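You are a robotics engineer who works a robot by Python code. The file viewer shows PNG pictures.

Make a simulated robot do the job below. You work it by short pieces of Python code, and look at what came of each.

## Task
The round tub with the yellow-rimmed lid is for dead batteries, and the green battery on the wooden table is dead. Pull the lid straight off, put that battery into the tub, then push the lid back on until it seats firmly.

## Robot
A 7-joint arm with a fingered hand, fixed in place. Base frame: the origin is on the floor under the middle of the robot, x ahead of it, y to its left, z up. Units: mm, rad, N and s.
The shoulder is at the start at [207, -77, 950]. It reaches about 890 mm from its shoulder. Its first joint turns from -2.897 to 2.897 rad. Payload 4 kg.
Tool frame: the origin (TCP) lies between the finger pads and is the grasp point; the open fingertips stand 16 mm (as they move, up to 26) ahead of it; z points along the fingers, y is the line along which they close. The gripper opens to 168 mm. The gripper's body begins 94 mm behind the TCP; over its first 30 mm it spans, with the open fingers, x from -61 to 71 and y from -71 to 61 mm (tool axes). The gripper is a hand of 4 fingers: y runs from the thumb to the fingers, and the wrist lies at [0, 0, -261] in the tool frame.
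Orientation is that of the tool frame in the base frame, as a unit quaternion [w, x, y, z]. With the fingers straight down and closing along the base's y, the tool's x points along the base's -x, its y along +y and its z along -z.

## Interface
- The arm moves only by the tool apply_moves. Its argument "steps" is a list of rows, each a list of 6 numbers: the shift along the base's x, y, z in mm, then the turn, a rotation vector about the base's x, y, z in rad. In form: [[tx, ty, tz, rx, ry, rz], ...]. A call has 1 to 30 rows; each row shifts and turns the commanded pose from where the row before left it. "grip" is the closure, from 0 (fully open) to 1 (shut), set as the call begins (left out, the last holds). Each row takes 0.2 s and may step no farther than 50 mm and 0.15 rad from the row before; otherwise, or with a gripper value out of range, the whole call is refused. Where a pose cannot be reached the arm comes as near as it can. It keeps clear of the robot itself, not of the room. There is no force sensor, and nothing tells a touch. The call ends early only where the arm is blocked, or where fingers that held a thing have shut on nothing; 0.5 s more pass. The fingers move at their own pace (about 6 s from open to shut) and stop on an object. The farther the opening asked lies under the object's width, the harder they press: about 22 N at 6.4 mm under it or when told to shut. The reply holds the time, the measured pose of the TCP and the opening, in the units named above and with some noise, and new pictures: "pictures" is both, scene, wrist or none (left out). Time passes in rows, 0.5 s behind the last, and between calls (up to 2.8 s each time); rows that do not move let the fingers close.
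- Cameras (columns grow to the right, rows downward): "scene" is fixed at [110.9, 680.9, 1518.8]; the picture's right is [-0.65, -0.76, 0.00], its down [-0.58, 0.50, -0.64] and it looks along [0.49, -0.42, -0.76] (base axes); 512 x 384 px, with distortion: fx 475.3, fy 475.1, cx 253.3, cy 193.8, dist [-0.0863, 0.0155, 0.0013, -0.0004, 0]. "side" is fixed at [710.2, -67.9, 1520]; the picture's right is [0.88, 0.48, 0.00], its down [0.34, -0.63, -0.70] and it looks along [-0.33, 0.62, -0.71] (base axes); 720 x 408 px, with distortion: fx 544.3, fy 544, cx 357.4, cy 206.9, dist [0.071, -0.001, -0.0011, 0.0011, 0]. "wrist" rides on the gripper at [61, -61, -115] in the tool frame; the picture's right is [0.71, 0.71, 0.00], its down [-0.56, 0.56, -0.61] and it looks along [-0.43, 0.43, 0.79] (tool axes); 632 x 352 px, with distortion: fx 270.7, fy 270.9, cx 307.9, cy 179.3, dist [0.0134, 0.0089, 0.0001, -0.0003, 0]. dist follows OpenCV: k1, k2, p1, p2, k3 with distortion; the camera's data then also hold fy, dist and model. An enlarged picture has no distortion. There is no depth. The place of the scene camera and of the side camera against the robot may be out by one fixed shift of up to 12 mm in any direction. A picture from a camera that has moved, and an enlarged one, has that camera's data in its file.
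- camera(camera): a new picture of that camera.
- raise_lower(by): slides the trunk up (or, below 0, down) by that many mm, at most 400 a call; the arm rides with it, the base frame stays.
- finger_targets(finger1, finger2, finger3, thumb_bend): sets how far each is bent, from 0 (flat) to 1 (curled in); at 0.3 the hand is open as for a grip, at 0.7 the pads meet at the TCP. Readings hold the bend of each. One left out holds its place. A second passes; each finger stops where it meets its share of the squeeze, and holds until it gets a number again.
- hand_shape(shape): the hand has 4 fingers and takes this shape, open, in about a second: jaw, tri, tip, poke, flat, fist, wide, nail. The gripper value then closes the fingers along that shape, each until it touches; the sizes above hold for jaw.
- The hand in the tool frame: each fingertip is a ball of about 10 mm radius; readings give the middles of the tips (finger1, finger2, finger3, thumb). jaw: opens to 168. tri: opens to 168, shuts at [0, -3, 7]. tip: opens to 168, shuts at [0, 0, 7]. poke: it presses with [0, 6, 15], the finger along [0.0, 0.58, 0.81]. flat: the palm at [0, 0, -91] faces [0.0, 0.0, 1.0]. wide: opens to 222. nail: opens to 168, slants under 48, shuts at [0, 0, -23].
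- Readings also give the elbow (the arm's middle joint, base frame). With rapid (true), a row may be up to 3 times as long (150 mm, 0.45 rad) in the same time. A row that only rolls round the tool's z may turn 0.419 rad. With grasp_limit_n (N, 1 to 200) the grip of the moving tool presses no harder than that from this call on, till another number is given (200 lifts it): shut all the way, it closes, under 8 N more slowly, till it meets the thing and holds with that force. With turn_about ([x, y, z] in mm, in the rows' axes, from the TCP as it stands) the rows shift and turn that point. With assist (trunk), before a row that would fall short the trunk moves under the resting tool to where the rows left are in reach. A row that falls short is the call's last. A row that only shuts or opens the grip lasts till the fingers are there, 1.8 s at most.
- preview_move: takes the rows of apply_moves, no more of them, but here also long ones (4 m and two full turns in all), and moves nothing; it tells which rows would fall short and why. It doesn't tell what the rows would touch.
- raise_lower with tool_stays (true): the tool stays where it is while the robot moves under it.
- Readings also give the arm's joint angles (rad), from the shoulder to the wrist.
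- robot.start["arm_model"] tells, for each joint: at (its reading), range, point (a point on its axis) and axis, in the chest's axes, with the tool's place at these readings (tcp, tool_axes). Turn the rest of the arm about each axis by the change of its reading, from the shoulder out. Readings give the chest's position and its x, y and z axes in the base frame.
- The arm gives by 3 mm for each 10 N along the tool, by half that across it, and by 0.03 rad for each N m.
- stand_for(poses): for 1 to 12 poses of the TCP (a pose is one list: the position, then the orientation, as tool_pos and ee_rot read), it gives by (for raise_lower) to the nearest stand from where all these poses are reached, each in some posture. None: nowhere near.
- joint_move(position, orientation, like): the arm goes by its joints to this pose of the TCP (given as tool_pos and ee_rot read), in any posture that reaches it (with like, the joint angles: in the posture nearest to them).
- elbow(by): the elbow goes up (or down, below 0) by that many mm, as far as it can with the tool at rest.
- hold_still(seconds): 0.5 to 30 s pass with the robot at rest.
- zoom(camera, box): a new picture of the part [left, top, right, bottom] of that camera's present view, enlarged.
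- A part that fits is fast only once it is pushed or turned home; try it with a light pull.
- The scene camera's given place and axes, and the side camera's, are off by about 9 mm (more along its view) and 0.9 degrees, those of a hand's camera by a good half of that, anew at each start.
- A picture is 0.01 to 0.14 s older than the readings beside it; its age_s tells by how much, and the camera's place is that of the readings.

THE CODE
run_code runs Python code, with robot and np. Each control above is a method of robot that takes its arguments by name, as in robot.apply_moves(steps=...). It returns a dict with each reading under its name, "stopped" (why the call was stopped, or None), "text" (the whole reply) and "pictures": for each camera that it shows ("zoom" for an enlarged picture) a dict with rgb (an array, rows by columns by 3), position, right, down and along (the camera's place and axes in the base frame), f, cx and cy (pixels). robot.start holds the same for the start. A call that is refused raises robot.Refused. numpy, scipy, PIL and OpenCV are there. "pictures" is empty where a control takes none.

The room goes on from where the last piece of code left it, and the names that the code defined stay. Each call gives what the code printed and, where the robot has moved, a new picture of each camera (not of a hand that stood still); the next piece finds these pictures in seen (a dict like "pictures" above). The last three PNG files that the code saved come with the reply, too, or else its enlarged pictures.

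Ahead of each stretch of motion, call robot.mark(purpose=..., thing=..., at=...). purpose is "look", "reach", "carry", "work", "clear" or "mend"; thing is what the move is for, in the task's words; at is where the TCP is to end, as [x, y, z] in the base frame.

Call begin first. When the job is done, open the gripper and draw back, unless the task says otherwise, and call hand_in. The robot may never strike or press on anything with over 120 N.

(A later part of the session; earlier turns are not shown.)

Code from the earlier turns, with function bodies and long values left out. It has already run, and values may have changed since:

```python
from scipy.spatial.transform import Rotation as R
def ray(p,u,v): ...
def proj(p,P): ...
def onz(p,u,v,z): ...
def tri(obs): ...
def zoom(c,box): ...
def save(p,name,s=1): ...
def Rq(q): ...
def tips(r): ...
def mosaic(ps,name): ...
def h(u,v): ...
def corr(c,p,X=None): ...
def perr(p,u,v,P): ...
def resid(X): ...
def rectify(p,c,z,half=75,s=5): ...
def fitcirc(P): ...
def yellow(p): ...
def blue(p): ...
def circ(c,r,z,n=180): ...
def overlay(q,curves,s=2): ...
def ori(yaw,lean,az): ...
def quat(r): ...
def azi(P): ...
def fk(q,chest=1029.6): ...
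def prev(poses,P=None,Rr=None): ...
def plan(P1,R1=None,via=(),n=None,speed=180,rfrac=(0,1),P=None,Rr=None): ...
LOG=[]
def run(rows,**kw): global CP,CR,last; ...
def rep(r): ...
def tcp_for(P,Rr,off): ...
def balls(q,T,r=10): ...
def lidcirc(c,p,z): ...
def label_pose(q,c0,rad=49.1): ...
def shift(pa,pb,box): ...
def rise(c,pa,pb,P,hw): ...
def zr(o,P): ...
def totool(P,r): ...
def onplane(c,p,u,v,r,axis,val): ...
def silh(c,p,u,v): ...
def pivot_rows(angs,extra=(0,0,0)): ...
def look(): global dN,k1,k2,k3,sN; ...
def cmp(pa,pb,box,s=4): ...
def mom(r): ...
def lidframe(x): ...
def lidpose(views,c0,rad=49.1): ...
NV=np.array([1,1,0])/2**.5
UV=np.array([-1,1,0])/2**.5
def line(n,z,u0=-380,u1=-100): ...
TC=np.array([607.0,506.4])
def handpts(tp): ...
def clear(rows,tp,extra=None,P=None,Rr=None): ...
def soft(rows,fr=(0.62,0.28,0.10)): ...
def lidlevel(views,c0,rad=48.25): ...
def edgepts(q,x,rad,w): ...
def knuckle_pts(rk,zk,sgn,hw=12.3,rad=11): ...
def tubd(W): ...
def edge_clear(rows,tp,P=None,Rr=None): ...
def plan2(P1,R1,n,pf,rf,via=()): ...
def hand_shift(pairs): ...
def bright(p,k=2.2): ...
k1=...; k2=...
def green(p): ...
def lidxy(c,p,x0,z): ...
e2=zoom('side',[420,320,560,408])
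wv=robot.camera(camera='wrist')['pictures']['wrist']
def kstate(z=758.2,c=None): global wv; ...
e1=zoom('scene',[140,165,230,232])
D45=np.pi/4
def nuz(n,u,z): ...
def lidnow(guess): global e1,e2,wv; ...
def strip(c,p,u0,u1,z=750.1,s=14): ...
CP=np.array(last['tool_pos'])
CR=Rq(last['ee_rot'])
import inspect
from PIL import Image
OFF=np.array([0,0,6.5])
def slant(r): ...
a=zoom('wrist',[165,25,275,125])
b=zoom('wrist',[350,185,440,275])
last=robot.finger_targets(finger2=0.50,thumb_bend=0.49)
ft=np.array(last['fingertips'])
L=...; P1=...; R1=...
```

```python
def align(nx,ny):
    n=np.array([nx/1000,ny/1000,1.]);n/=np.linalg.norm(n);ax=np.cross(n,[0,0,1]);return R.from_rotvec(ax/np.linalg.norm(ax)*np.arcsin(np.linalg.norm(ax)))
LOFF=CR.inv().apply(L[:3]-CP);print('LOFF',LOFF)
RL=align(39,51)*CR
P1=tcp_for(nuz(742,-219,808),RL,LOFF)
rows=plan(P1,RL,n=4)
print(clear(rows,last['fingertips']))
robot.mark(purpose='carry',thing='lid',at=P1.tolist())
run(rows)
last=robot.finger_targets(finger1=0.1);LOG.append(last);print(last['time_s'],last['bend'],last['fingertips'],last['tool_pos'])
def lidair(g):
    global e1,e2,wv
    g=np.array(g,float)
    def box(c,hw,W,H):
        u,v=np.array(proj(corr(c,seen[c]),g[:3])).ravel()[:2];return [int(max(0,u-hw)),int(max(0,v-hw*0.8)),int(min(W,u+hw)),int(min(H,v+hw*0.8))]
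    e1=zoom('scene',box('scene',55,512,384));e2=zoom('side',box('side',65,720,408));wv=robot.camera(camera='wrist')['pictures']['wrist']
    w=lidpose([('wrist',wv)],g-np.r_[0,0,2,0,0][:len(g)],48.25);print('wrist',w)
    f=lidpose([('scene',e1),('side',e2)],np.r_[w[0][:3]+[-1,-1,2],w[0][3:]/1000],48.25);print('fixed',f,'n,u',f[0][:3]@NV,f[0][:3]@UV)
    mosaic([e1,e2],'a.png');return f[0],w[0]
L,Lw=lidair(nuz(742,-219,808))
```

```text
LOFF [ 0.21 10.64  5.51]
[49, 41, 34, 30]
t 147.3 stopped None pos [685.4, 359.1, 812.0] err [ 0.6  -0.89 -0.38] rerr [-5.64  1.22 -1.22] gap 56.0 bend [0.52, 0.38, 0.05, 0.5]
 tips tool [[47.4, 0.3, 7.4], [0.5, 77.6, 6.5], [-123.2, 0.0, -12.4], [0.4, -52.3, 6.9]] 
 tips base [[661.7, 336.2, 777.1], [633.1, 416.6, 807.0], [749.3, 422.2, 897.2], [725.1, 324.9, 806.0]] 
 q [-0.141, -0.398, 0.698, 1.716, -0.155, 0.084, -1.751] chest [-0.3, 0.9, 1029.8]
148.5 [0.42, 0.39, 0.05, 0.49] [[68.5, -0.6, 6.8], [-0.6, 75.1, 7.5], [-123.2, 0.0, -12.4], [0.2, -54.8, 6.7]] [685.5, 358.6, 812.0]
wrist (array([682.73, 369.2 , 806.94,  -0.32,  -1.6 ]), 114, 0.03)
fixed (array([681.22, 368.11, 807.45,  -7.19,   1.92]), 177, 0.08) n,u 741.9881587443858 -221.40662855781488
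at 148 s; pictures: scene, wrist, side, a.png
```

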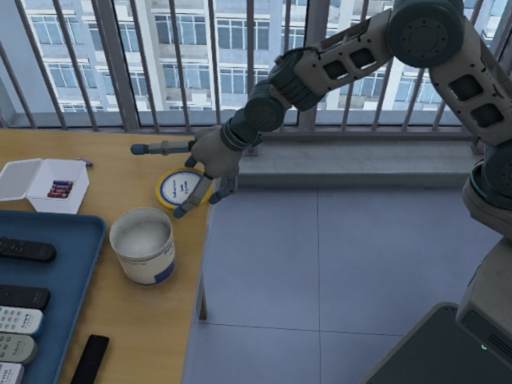

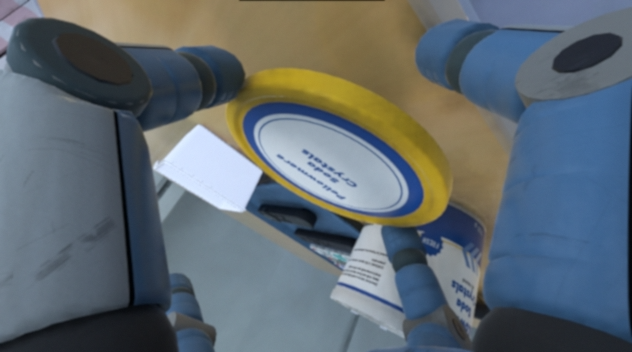

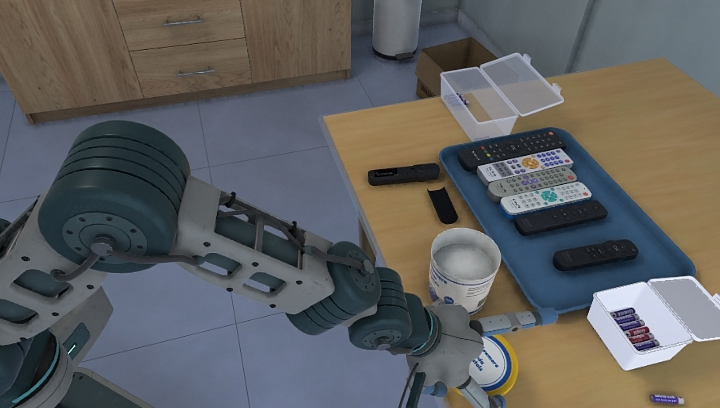

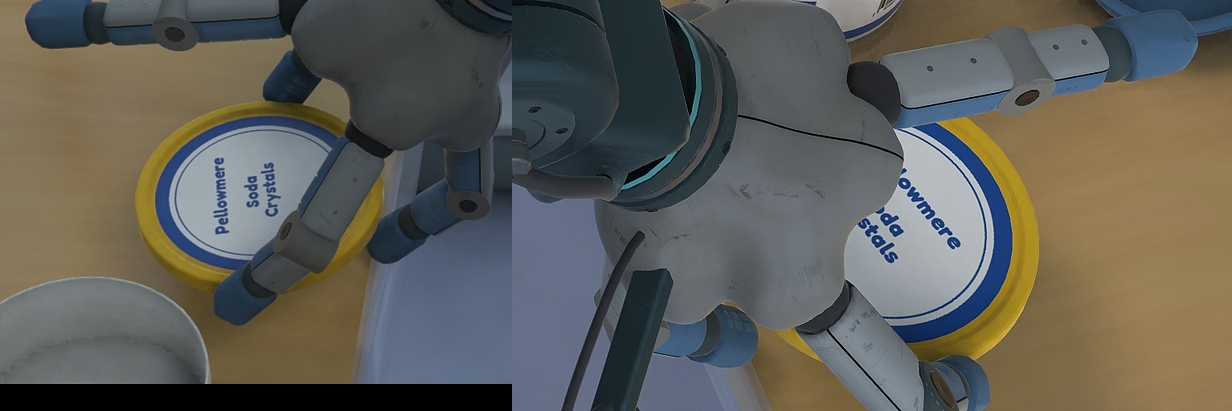

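```python
look()
r=robot.camera(camera='wrist');Image.fromarray(r['pictures']['wrist']['rgb']).save('w.png')
z=zoom('scene',[95,195,190,290]);q=corr('scene',z)
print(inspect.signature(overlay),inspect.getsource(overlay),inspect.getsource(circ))
LOFF=CR.inv().apply(L[:3]-CP);print('LOFF',LOFF)
P1=tcp_for([TC[0],TC[1],915],CR,LOFF)
rows=plan(P1,via=[CP+[0,0,125],P1+[25,-55,15]],speed=170)
t=np.linspace(0,2*np.pi,24,endpoint=False);LID=np.c_[LOFF+CR.inv().apply(np.c_[54*np.cos(t),54*np.sin(t),-4+0*t]),4+0*t]
print(len(rows),clear(rows,last['fingertips'],LID),clear(rows,[[115,0,-6]]+last['fingertips'][1:],LID))
print(robot.preview_move(steps=rows+[[0,0,-60,0,0,0]])['text'])
```

```text
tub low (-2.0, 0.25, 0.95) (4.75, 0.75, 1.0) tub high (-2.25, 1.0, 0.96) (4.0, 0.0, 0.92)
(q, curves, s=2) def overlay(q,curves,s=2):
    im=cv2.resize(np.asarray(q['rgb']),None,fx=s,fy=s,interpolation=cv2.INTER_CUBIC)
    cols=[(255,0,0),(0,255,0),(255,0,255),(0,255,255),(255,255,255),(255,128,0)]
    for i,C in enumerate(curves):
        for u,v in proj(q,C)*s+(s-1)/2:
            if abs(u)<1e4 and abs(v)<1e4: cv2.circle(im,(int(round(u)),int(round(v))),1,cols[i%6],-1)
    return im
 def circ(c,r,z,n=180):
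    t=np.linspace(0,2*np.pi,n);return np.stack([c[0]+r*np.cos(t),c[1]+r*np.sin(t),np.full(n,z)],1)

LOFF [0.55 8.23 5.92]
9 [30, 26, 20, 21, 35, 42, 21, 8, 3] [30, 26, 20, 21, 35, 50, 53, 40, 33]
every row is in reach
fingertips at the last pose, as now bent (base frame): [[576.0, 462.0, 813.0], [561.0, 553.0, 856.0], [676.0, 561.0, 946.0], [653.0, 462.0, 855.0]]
at 148 s; pictures: scene, wrist, side, a.png, w.png
```

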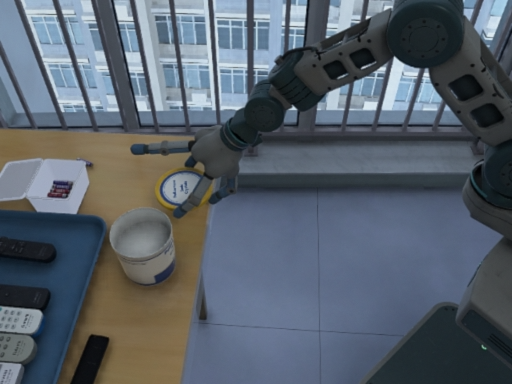

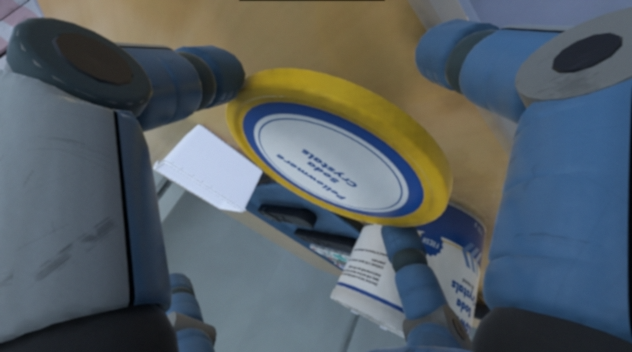

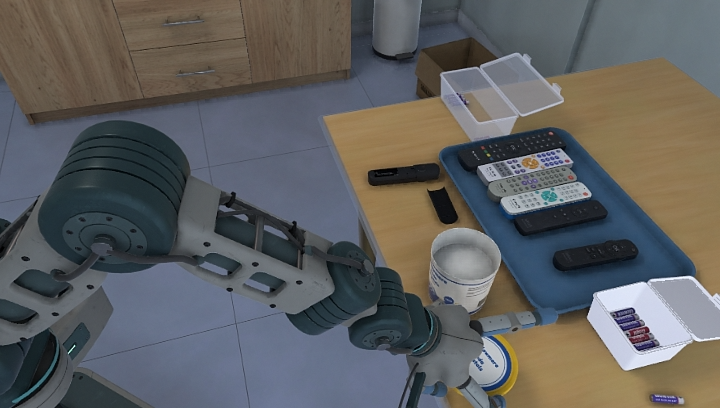

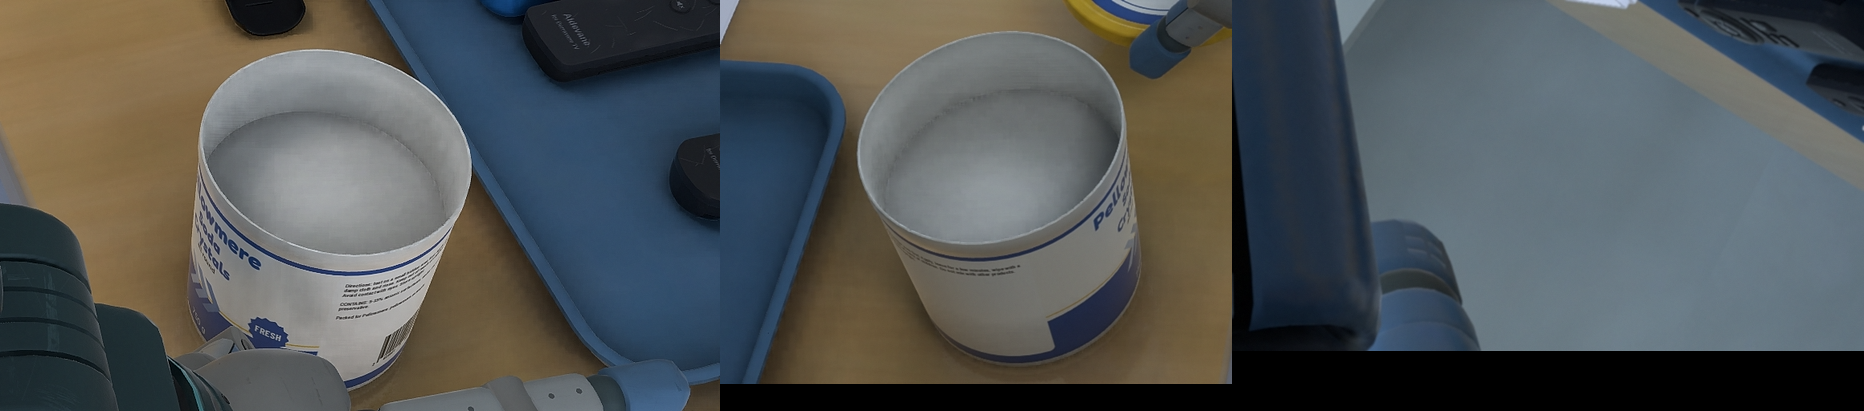

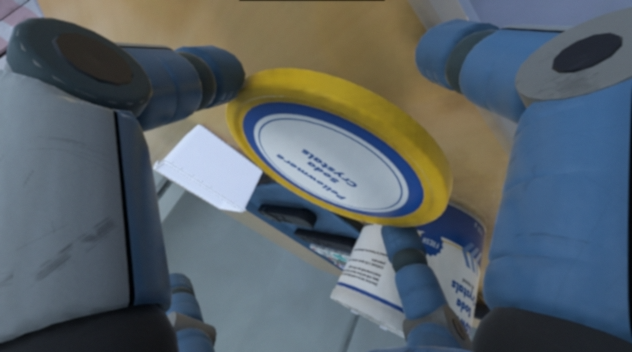

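```python
qa=corr('side',k1);qb=corr('scene',k2)
C=circ(TC,54.3,857.5,48)
Image.fromarray(overlay(qa,[C],3)[100:850,540:1480]).save('a.png');Image.fromarray(overlay(qb,[C],3)[50:800,350:1290]).save('b.png')
```

```text
at 148 s; pictures: a.png, b.png
```

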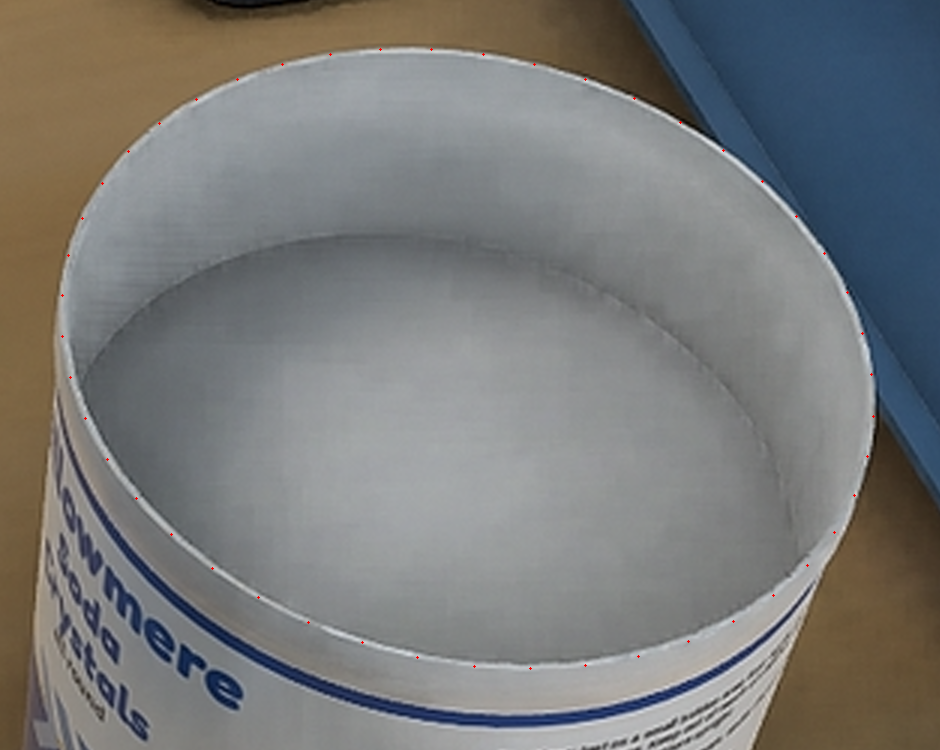

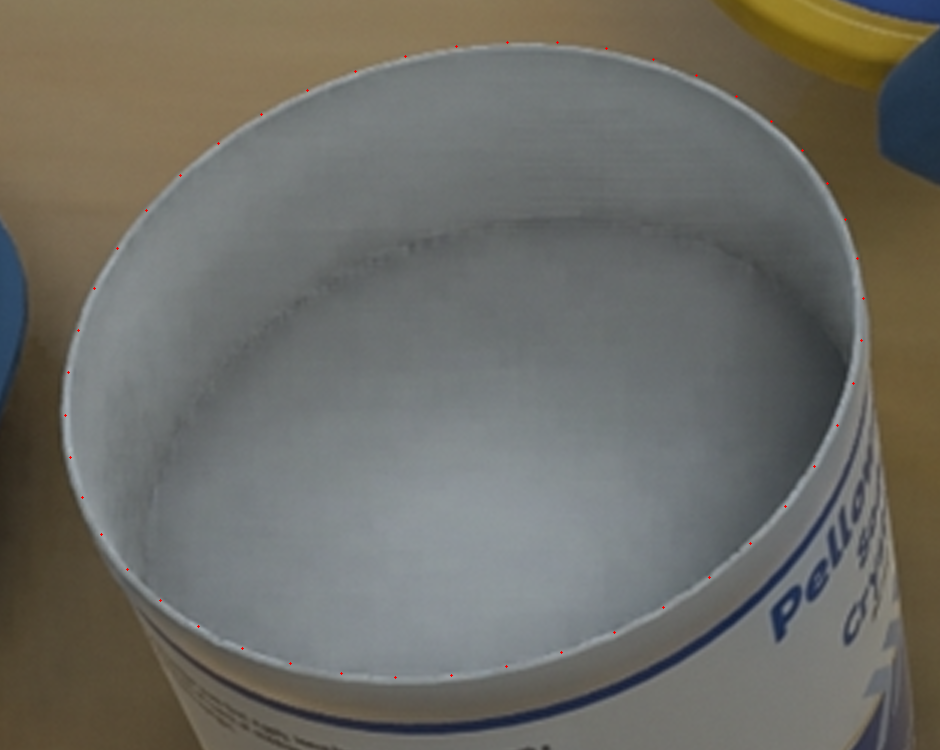

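```python
P1=tcp_for([TC[0],TC[1],921],CR,LOFF)
rows=plan(P1,via=[CP+[0,0,125],P1+[25,-55,15]],speed=150)
robot.mark(purpose='carry',thing='lid',at=tcp_for([TC[0],TC[1],859.2],CR,LOFF).tolist())
run(rows)
ft=np.array(last['fingertips']);zz=921
if last['stopped'] is None and ft[0,0]>95 and 127<ft[1,1]-ft[3,1]<132:
    LOFF[1]+=(ft[1,1]+ft[3,1])/2-10.15
    zz=873;P1=tcp_for([TC[0],TC[1],zz],CR,LOFF);rows=plan(P1,n=4);print(clear(rows,ft));run(rows)
L,Lw=lidair([TC[0],TC[1],zz])
```

```text
t 151.1 stopped None pos [611.6, 497.0, 926.3] err [ 1.02 -1.28  0.36] rerr [-5.64  1.22 -1.22] gap 74.7 bend [0.41, 0.39, 0.05, 0.49]
 tips tool [[70.8, 0.3, 6.6], [-0.3, 75.7, 7.6], [-123.2, 0.0, -12.4], [0.1, -55.7, 8.3]] 
 tips base [[574.4, 460.7, 877.7], [561.6, 554.1, 920.9], [675.5, 560.1, 1011.5], [654.5, 461.1, 919.4]] 
 q [-0.389, -0.459, 0.518, 1.559, 0.038, 0.407, -1.532] chest [-0.4, 0.7, 1029.8]
wrist (array([609.1 , 507.74, 919.61,   0.33,   1.04]), 117, 0.06)
fixed (array([607.88, 506.81, 921.59,  -4.65,   1.68]), 232, 0.04) n,u 788.2044378337042 -71.47208737026287
at 151 s; pictures: scene, wrist, side, a.png
```

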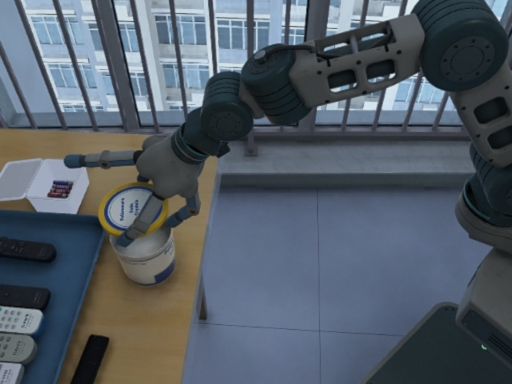

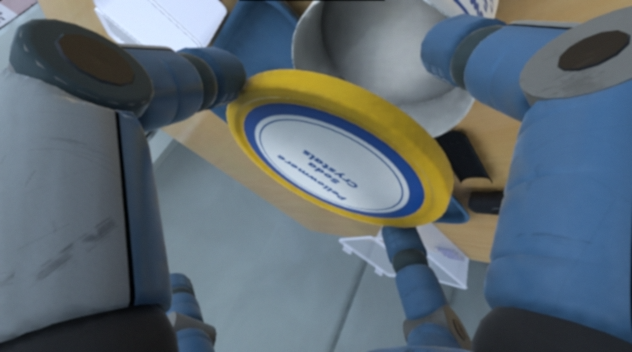

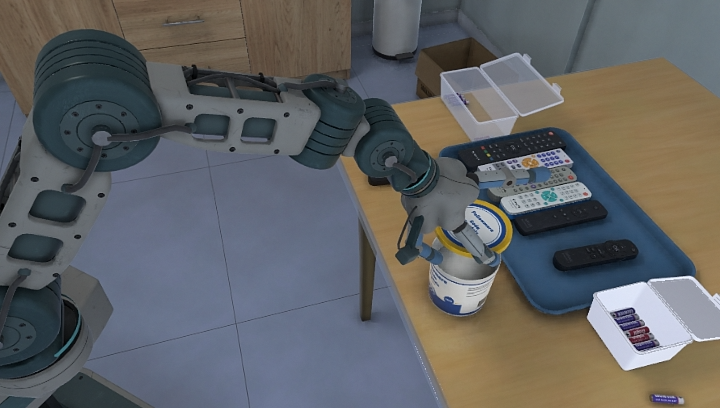

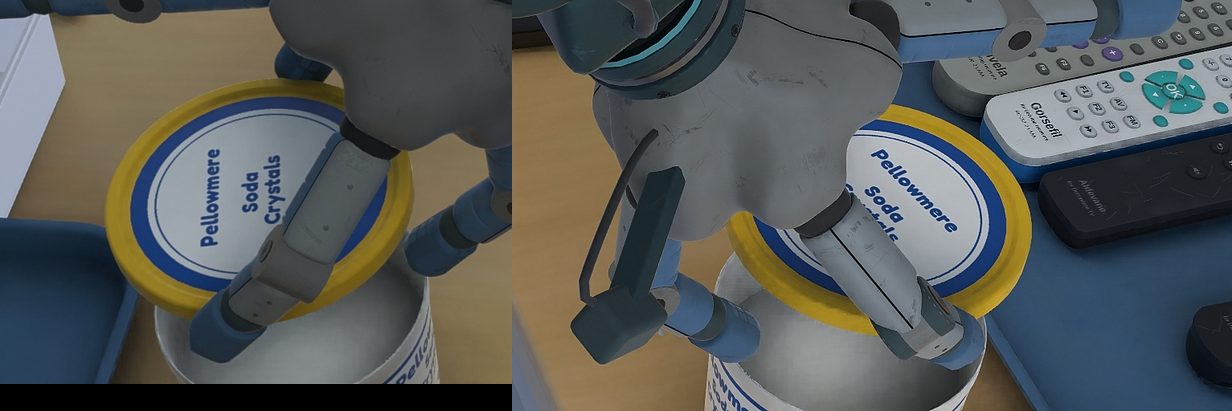

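```python
last=robot.finger_targets(finger1=0.2);LOG.append(last);print(last['time_s'],last['bend'],last['fingertips'],last['tool_pos']);print(last['text'])
L,Lw=lidair([TC[0],TC[1],921.5])
```

```text
151.9 [0.36, 0.38, 0.05, 0.49] [[81.6, -0.2, 6.5], [-0.3, 75.7, 7.6], [-123.2, 0.0, -12.4], [0.2, -54.2, 6.2]] [612.0, 496.6, 926.2]
time_s: 151.9
tool_pos: [612.0, 496.6, 926.2]
ee_rot: [0.298, -0.361, 0.875, 0.126]
finger_gap: 82.8
shape: fingers
bend: [0.36, 0.38, 0.05, 0.49]
fingertips: [[81.6, -0.2, 6.5], [-0.3, 75.7, 7.6], [-123.2, 0.0, -12.4], [0.2, -54.2, 6.2]]
joint angles: [-0.389, -0.459, 0.517, 1.559, 0.037, 0.405, -1.532]
elbow: [324.7, 183.7, 1238.3]
trunk travel left (down, up): [-514.0, 76.0]
chest position: [-0.4, 0.8, 1029.8]
chest axes: [[1.0, 0.0, 0.0], [0.0, 1.0, -0.0002], [0.0, 0.0002, 1.0]]
wrist (array([608.85, 507.31, 920.1 ,  -6.06,   8.03]), 114, 0.05)
fixed (array([607.89, 506.31, 922.05, -10.44,   8.43]), 233, 0.04) n,u 787.8568891354346 -71.82900824338442
at 152 s; pictures: scene, wrist, side, a.png
```

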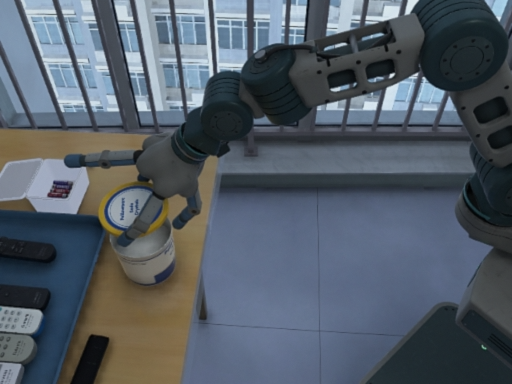

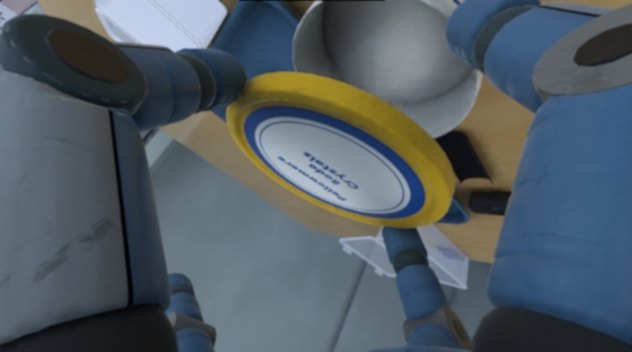

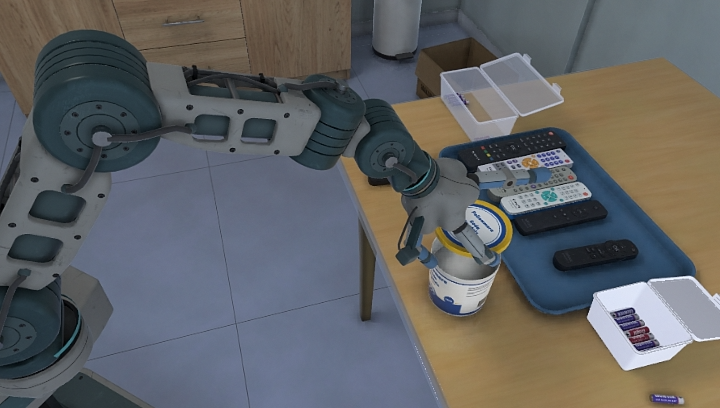

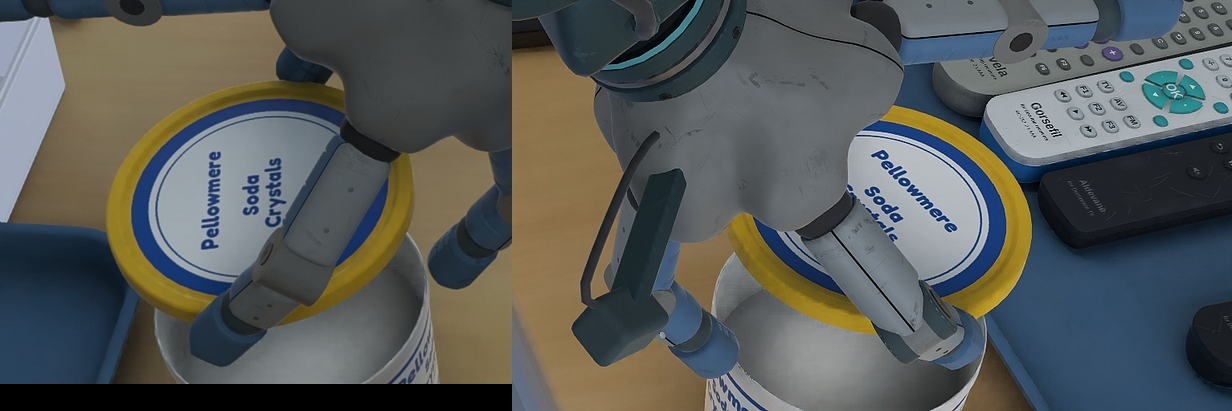

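```python
for i in range(2):
    last=robot.finger_targets(finger1=0.2);LOG.append(last);print(last['time_s'],last['bend'],last['fingertips'],last['tool_pos'])
    if last['fingertips'][0][0]>90: break
L,Lw=lidair([TC[0],TC[1],921.5])
ft=np.array(last['fingertips'])
LOFF=CR.inv().apply(L[:3]-CP);RL=align(*(0.6*L[3:]+0.4*Lw[3:]))*CR
P1=tcp_for([TC[0],TC[1],870],RL,LOFF);rows=plan(P1,RL,n=5);cl=clear(rows,ft);cl1=clear(rows,[ft[0],[0,123,-12],ft[2],[0,-123,-12]]);print(cl,cl1)
if min(cl1)>=7 and 127<ft[1,1]-ft[3,1]<132:
    run(rows);L,Lw=lidair([TC[0],TC[1],870])
```

```text
152.9 [0.32, 0.38, 0.05, 0.49] [[89.0, 0.4, 5.3], [0.3, 77.3, 7.9], [-123.2, 0.0, -12.4], [-0.5, -52.8, 6.6]] [612.0, 496.6, 926.2]
153.8 [0.3, 0.39, 0.05, 0.49] [[92.7, -0.5, 3.7], [-0.5, 75.0, 7.1], [-123.2, 0.0, -12.4], [-1.0, -54.3, 7.4]] [612.0, 496.6, 926.2]
wrist (array([610.05, 506.86, 919.4 ,   3.76,   5.52]), 115, 0.05)
fixed (array([609.17, 505.67, 921.36,  -0.85,   6.11]), 231, 0.04) n,u 788.315681717662 -73.18673745580547
[9, 9, 10, 8, 1] [9, 9, 10, 11, 12]
t 155.2 stopped None pos [608.7, 498.0, 876.4] err [ 0.3  -0.98  1.87] rerr [2.25 0.35 1.3 ] gap 94.1 bend [0.3, 0.39, 0.05, 0.49]
 tips tool [[94.4, -0.1, 3.5], [-0.5, 75.0, 7.1], [-123.2, 0.0, -12.4], [-1.0, -54.3, 7.4]] 
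 tips base [[557.5, 447.6, 815.1], [558.9, 554.4, 872.2], [672.3, 560.1, 962.6], [650.9, 463.5, 870.5]] 
 q [-0.377, -0.475, 0.6, 1.625, 0.031, 0.25, -1.517] chest [-0.3, 0.8, 1029.8]
wrist (array([607.13, 508.2 , 869.98,   4.46,  -7.98]), 114, 0.05)
fixed (array([606.14, 507.13, 870.67,  -0.79,  -5.23]), 211, 0.04) n,u 787.1976864924903 -70.00936924295094
at 155 s; pictures: scene, wrist, side, a.png
```

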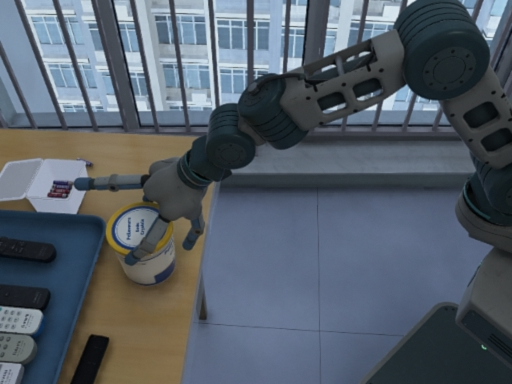

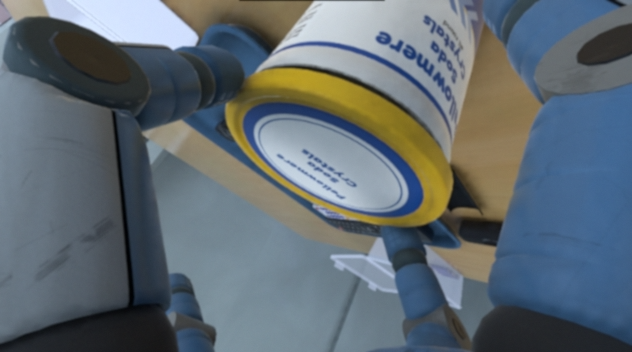

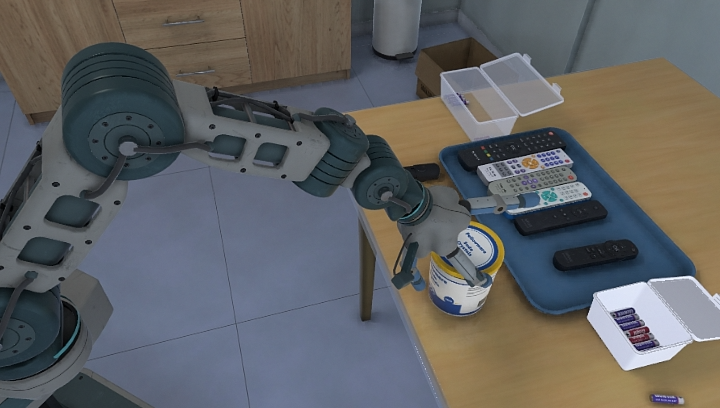

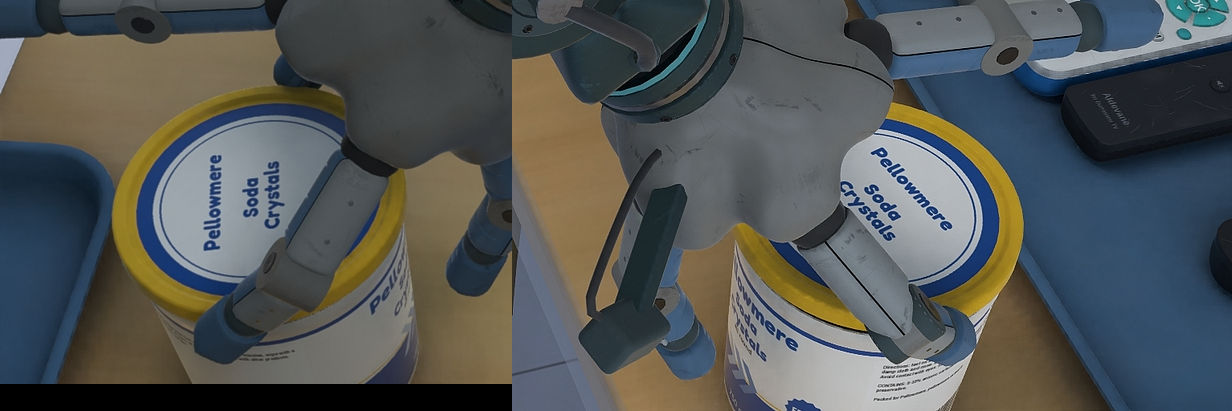

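```python
LOFF=CR.inv().apply(L[:3]-CP);RL=align(*(0.6*L[3:]+0.4*Lw[3:]))*CR
Pa=tcp_for([TC[0],TC[1],867.5],RL,LOFF);P1=tcp_for([TC[0],TC[1],859.4],RL,LOFF)
rows=plan(Pa,RL,n=1)+plan(P1,RL,n=4,P=Pa,Rr=RL)
robot.mark(purpose='carry',thing='lid',at=P1.tolist())
run(rows);L,Lw=lidair([TC[0],TC[1],860.5])
mosaic([e1,e2],'b.png');look()
```

```text
t 156.5 stopped None pos [610.2, 497.8, 864.5] err [ 0.94 -0.48  1.19] rerr [ 4.06 -2.25 -0.75] gap 94.1 bend [0.3, 0.39, 0.05, 0.49]
 tips tool [[94.4, -0.1, 3.5], [-0.5, 75.0, 7.1], [-123.2, 0.0, -12.4], [-1.0, -54.3, 7.4]] 
 tips base [[559.1, 447.3, 803.2], [560.6, 554.3, 859.8], [673.6, 560.2, 950.7], [652.4, 463.2, 858.9]] 
 q [-0.379, -0.476, 0.625, 1.627, 0.04, 0.222, -1.52] chest [-0.5, 0.7, 1029.8]
wrist (array([608.01, 507.69, 858.96,   2.58,  -0.27]), 116, 0.04)
fixed (array([607.01, 506.97, 860.44,  -2.21,   1.05]), 203, 0.04) n,u 787.7027512388182 -70.7325680857969
tub low (-1.75, 0.5, 0.99) (4.75, 0.75, 1.0) tub high (-2.25, 0.75, 0.97) (4.25, -0.25, 0.95)
at 156 s; pictures: scene, wrist, side, b.png, a.png
```

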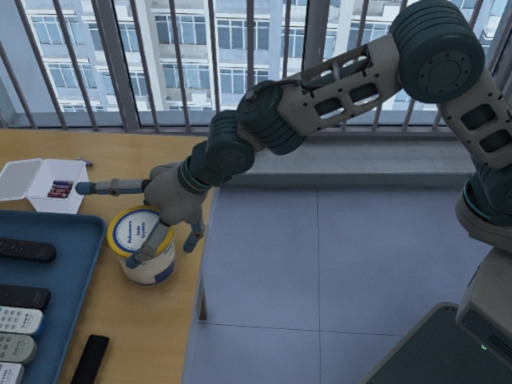

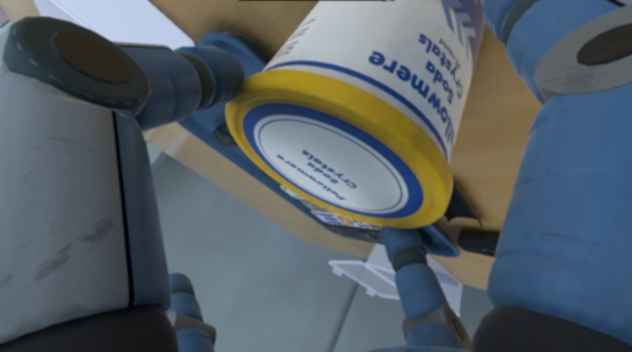

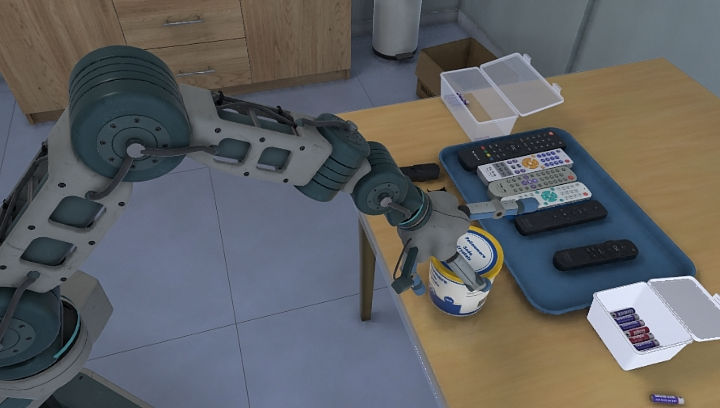

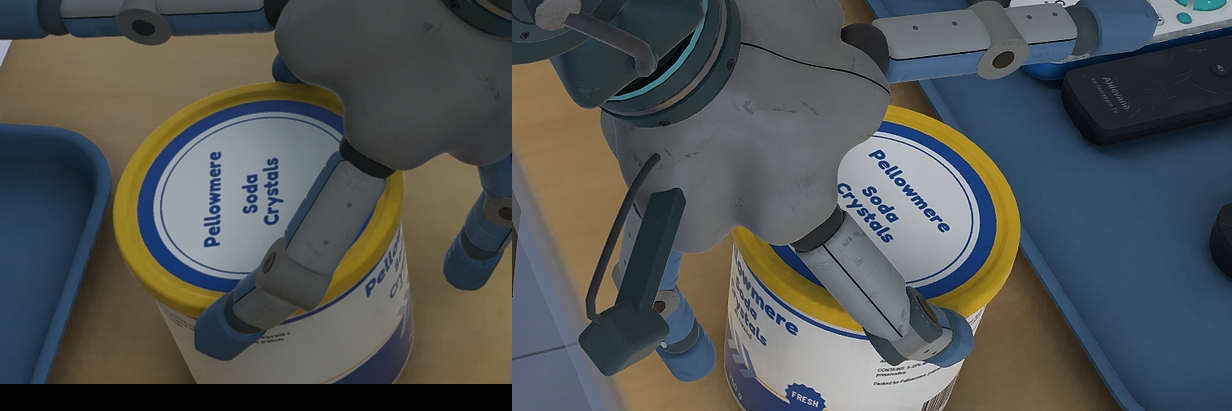

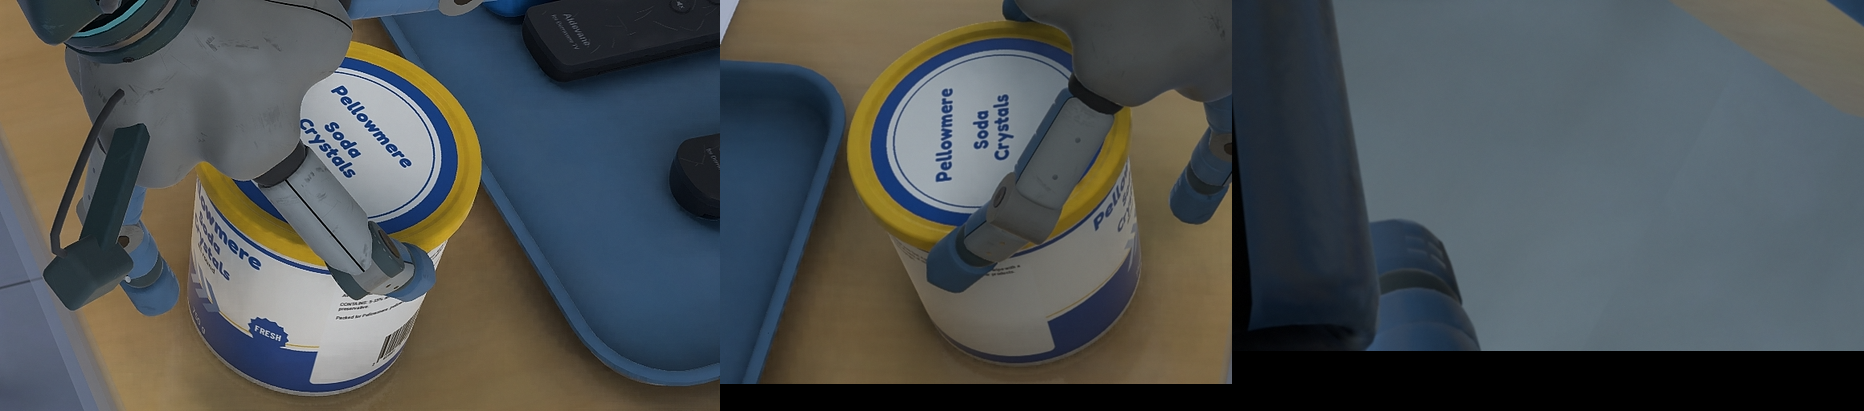

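```python
P1=CP+[0.2,0,-2.2]
robot.mark(purpose='work',thing='lid',at=P1.tolist())
run(plan(P1,n=2));L,Lw=lidair([TC[0],TC[1],859.8])
robot.mark(purpose='clear',thing='lid',at=P1.tolist())
last=robot.finger_targets(finger2=0.355,thumb_bend=0.455);LOG.append(last);print(last['time_s'],last['bend'],last['fingertips'],last['tool_pos'])
L,Lw=lidair([TC[0],TC[1],859.8])
mosaic([e1,e2],'b.png');look()
```

```text
t 157.2 stopped None pos [610.0, 497.8, 864.4] err [ 0.54 -0.48  3.29] rerr [0.01 0.87 0.18] gap 94.0 bend [0.3, 0.39, 0.05, 0.49]
 tips tool [[94.4, -0.1, 3.5], [-0.5, 75.0, 7.1], [-123.2, 0.0, -12.4], [-1.0, -54.3, 7.4]] 
 tips base [[558.8, 447.0, 803.4], [560.3, 554.2, 859.7], [673.6, 560.6, 950.1], [652.2, 463.2, 858.8]] 
 q [-0.379, -0.475, 0.627, 1.623, 0.037, 0.227, -1.518] chest [-0.6, 0.5, 1029.9]
wrist (array([607.53, 507.58, 857.98,   5.82,  -1.16]), 116, 0.04)
fixed (array([607.01, 506.97, 860.39,  -1.67,   0.17]), 205, 0.04) n,u 787.7046425607921 -70.73962069985012
158.4 [0.26, 0.35, 0.05, 0.45] [[99.9, -0.5, 2.4], [-0.3, 83.5, 6.8], [-123.2, 0.0, -12.4], [0.3, -62.9, 6.4]] [609.7, 497.0, 861.1]
wrist (array([607.58, 506.61, 859.09,   1.84,   0.05]), 116, 0.06)
fixed (array([607.04, 506.75, 860.44,  -1.88,  -0.15]), 196, 0.04) n,u 787.5730041786072 -70.91407108404314
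tub low (-1.75, 0.5, 0.99) (4.75, 0.75, 1.0) tub high (-2.25, 0.75, 0.97) (4.25, -0.25, 0.95)
at 158 s; pictures: scene, wrist, side, b.png, a.png
```

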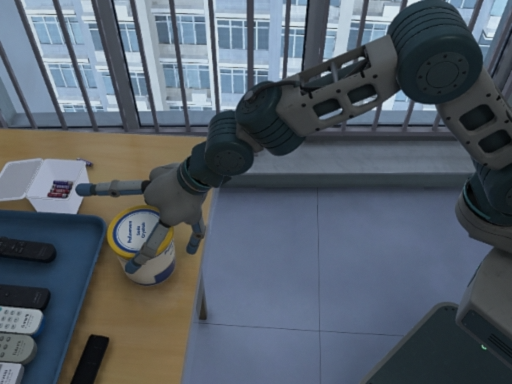

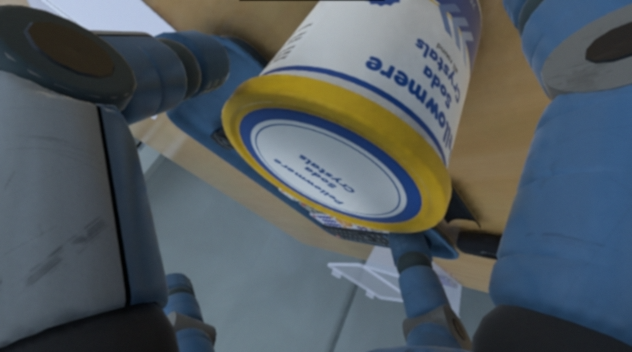

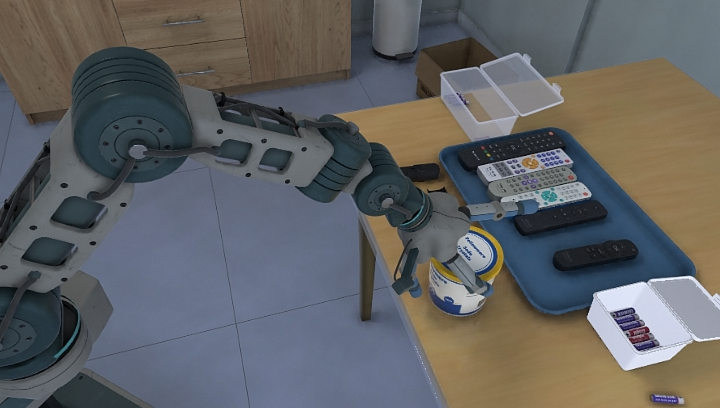

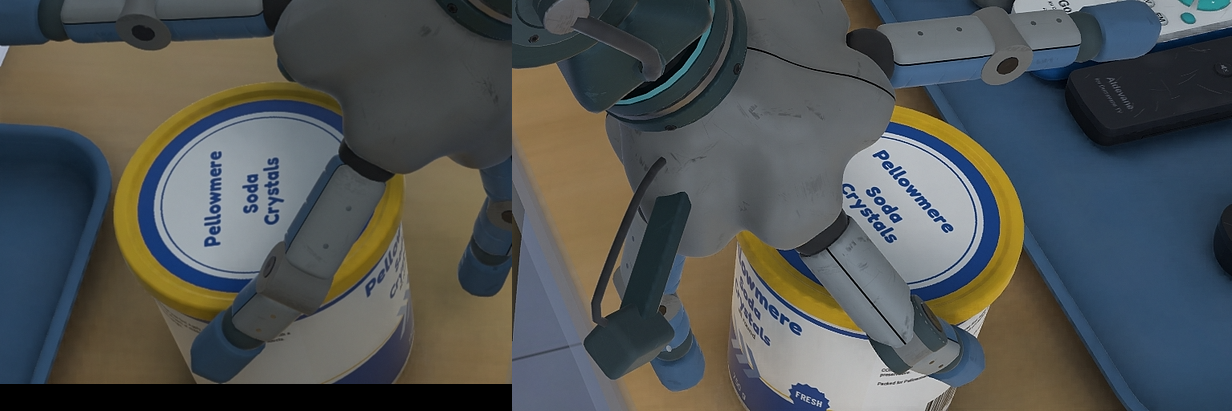

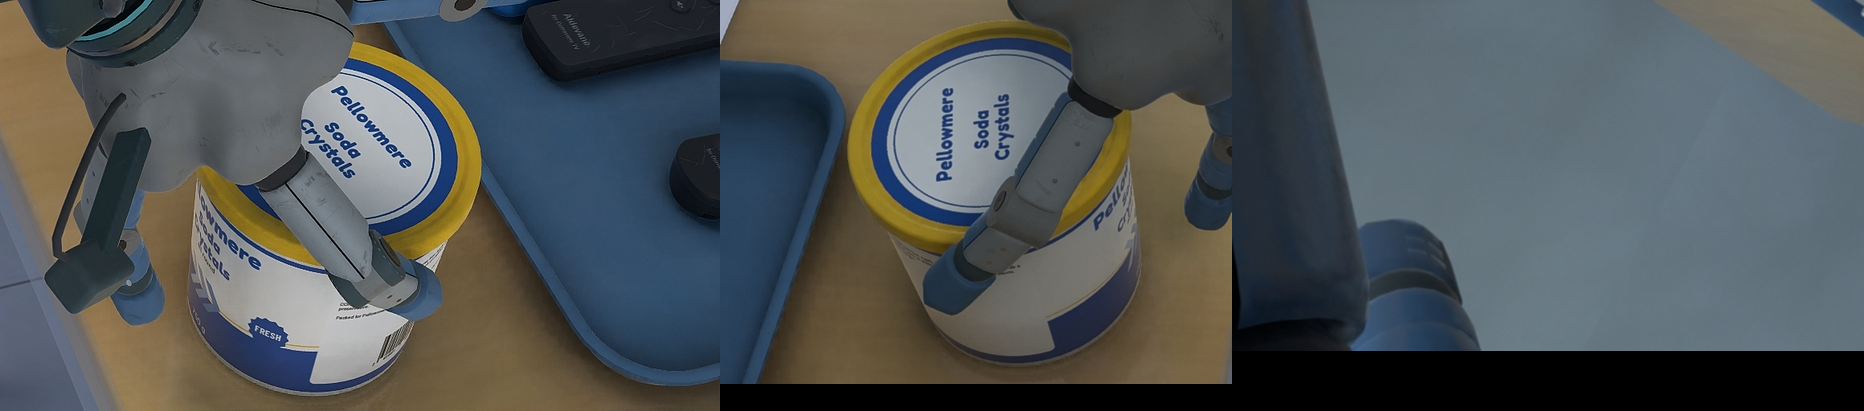

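```python
RP=ori(D45,0.26,D45);LC=np.array([607.0,506.6])
Pa=tcp_for([*(LC-UV[:2]*7),883],ori(D45,0.52,D45),OFF);Ra=ori(D45,0.52,D45)
Pb=tcp_for([*LC,878],RP,OFF)
r1=plan(Pa,Ra,via=[CP+[0,0,20]],n=3);r2=plan(Pb,RP,n=8,P=Pa,Rr=Ra,via=[(Pa+Pb)/2+[0,0,4]])
pv=robot.preview_move(steps=r1+r2+[[1,1,-25,0,0,0]])['text'];print(pv)
print(clear(r1,last['fingertips']))
if pv.startswith('every'):
    robot.mark(purpose='reach',thing='lid',at=Pb.tolist())
    run(r1);run(r2,grip=0.583,grasp_limit_n=200)
    L,Lw=lidair([TC[0],TC[1],860.4]);mosaic([e1,e2],'b.png')
```

```text
every row is in reach
fingertips at the last pose, as now bent (base frame): [[540.0, 437.0, 833.0], [550.0, 565.0, 853.0], [690.0, 588.0, 903.0], [654.0, 462.0, 853.0]]
[5, 7, 14]
t 159.5 stopped None pos [609.9, 498.7, 888.5] err [ 0.23 -0.67 -0.14] rerr [-1.48 -3.63 -0.76] gap 108.6 bend [0.2, 0.35, 0.05, 0.45]
 tips tool [[107.0, -0.4, 0.5], [-0.3, 83.5, 6.8], [-123.2, 0.0, -12.4], [-0.3, -62.6, 6.9]] 
 tips base [[544.8, 432.9, 834.8], [553.5, 560.4, 882.5], [680.9, 570.0, 960.6], [656.8, 457.0, 882.9]] 
 q [-0.433, -0.405, 0.644, 1.414, 0.033, 0.562, -1.545] chest [-0.4, 0.6, 1029.8]
t 161.5 stopped None pos [606.4, 504.5, 885.5] err [ 0.58 -0.92  1.22] rerr [-0.75  3.46  1.33] gap 71.0 bend [0.03, 0.54, 0.04, 0.53]
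 tips tool [[125.7, -0.5, -13.1], [0.2, 44.4, 6.9], [-123.9, -0.4, -12.9], [-0.3, -43.9, 6.2]] 
 tips base [[518.5, 415.7, 866.2], [576.1, 537.0, 878.9], [689.0, 586.7, 929.5], [638.8, 474.8, 879.5]] 
 q [-0.565, -0.23, 0.897, 0.895, 0.002, 1.093, -1.562] chest [-0.4, 0.7, 1029.8]
wrist (array([607.62, 507.71, 858.29,   3.49,  -0.44]), 148, 0.04)
fixed (array([607.05, 506.78, 860.46,  -1.21,  -0.56]), 265, 0.07) n,u 787.5927558962345 -70.90207137331244
at 161 s; pictures: scene, wrist, side, a.png, b.png
```

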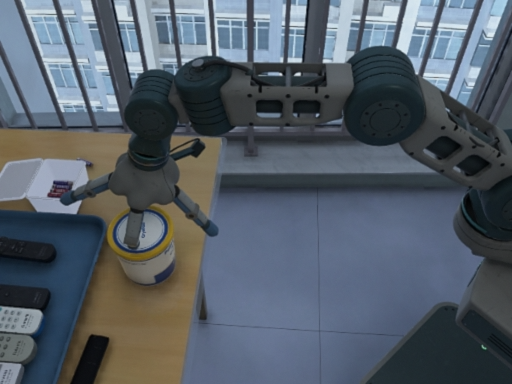

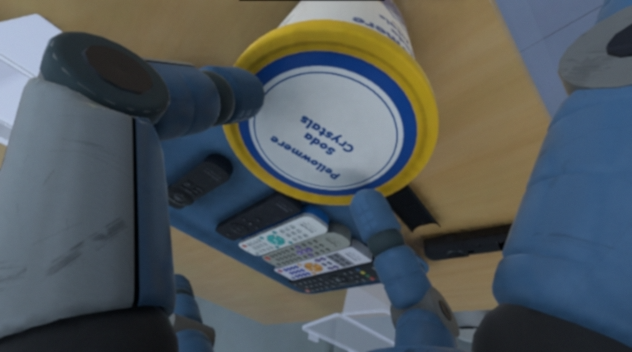

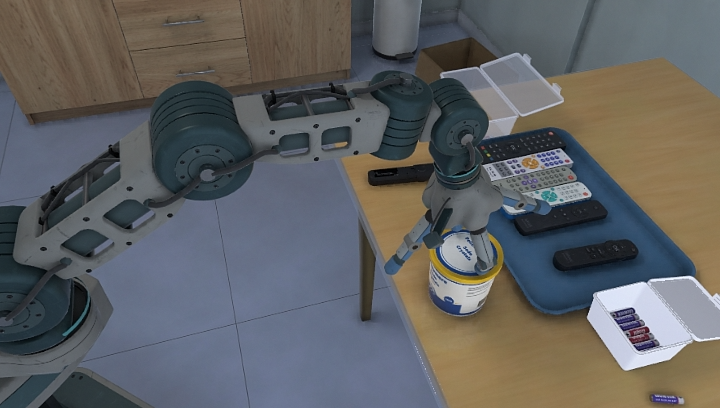

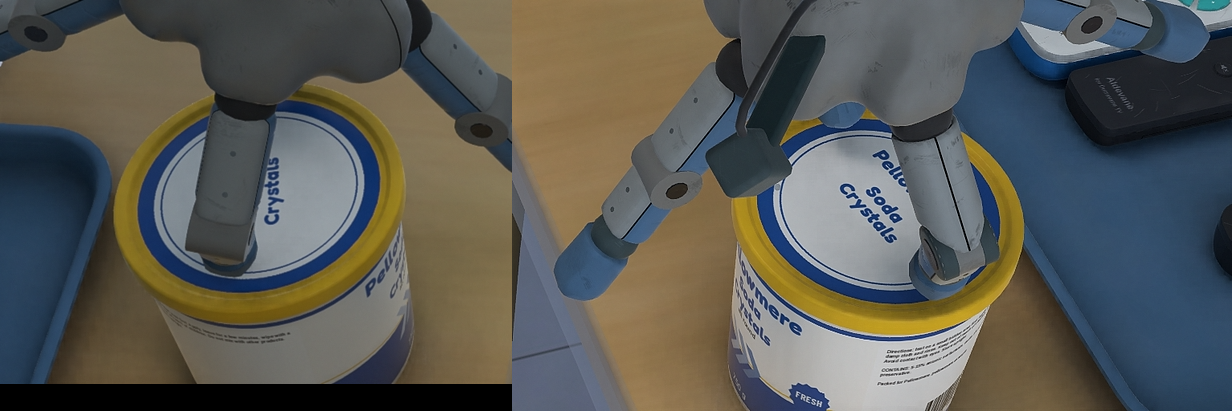

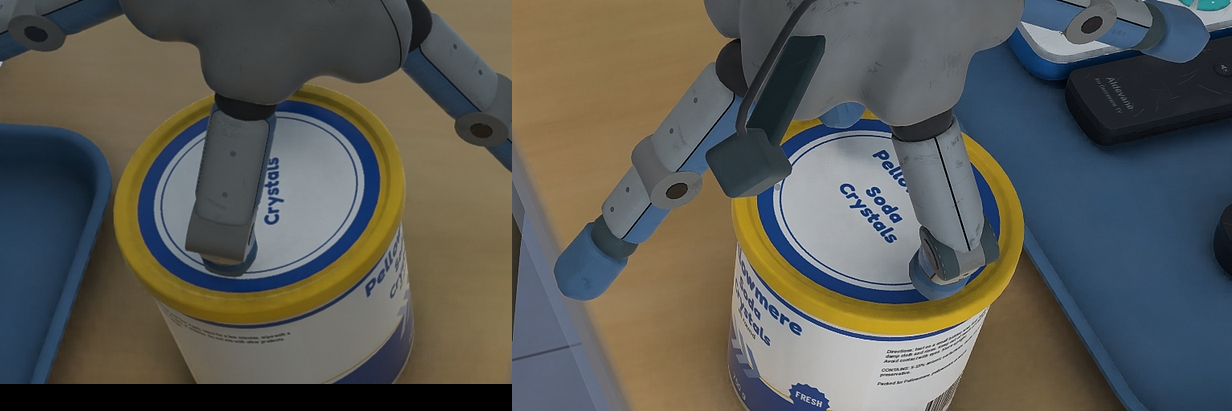

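```python
Pc=CP+[0,0,-6.5];Pd=Pc+[0,0,-9.5]+NV*1.15
robot.mark(purpose='work',thing='lid',at=Pd.tolist())
run(plan(Pc,n=2)+plan(Pd,n=4,P=Pc))
L,Lw=lidair([TC[0],TC[1],859.8]);mosaic([e1,e2],'b.png');look()
```

```text
t 162.9 stopped None pos [606.8, 503.4, 879.4] err [ 0.17 -2.83 11.12] rerr [ 1.77 -1.94 -0.8 ] gap 70.2 bend [0.03, 0.53, 0.04, 0.53]
 tips tool [[125.7, -0.5, -13.1], [0.2, 44.4, 6.9], [-123.9, -0.4, -12.9], [0.1, -43.9, 6.7]] 
 tips base [[518.8, 414.9, 859.4], [576.6, 535.9, 872.7], [689.4, 585.3, 924.0], [639.0, 473.5, 872.9]] 
 q [-0.562, -0.237, 0.906, 0.909, 0.007, 1.063, -1.562] chest [-1.4, -0.3, 1030.7]
wrist (array([606.97, 507.84, 857.58,   1.37,   1.45]), 144, 0.04)
fixed (array([607.12, 506.98, 859.21,  -0.25,  -0.69]), 250, 0.37) n,u 787.7823080445106 -70.80864902974822
tub low (-1.5, 0.5, 0.98) (4.5, 0.75, 1.0) tub high (-2.0, 0.75, 0.97) (3.75, 0.0, 0.96)
at 163 s; pictures: scene, wrist, side, b.png, a.png
```

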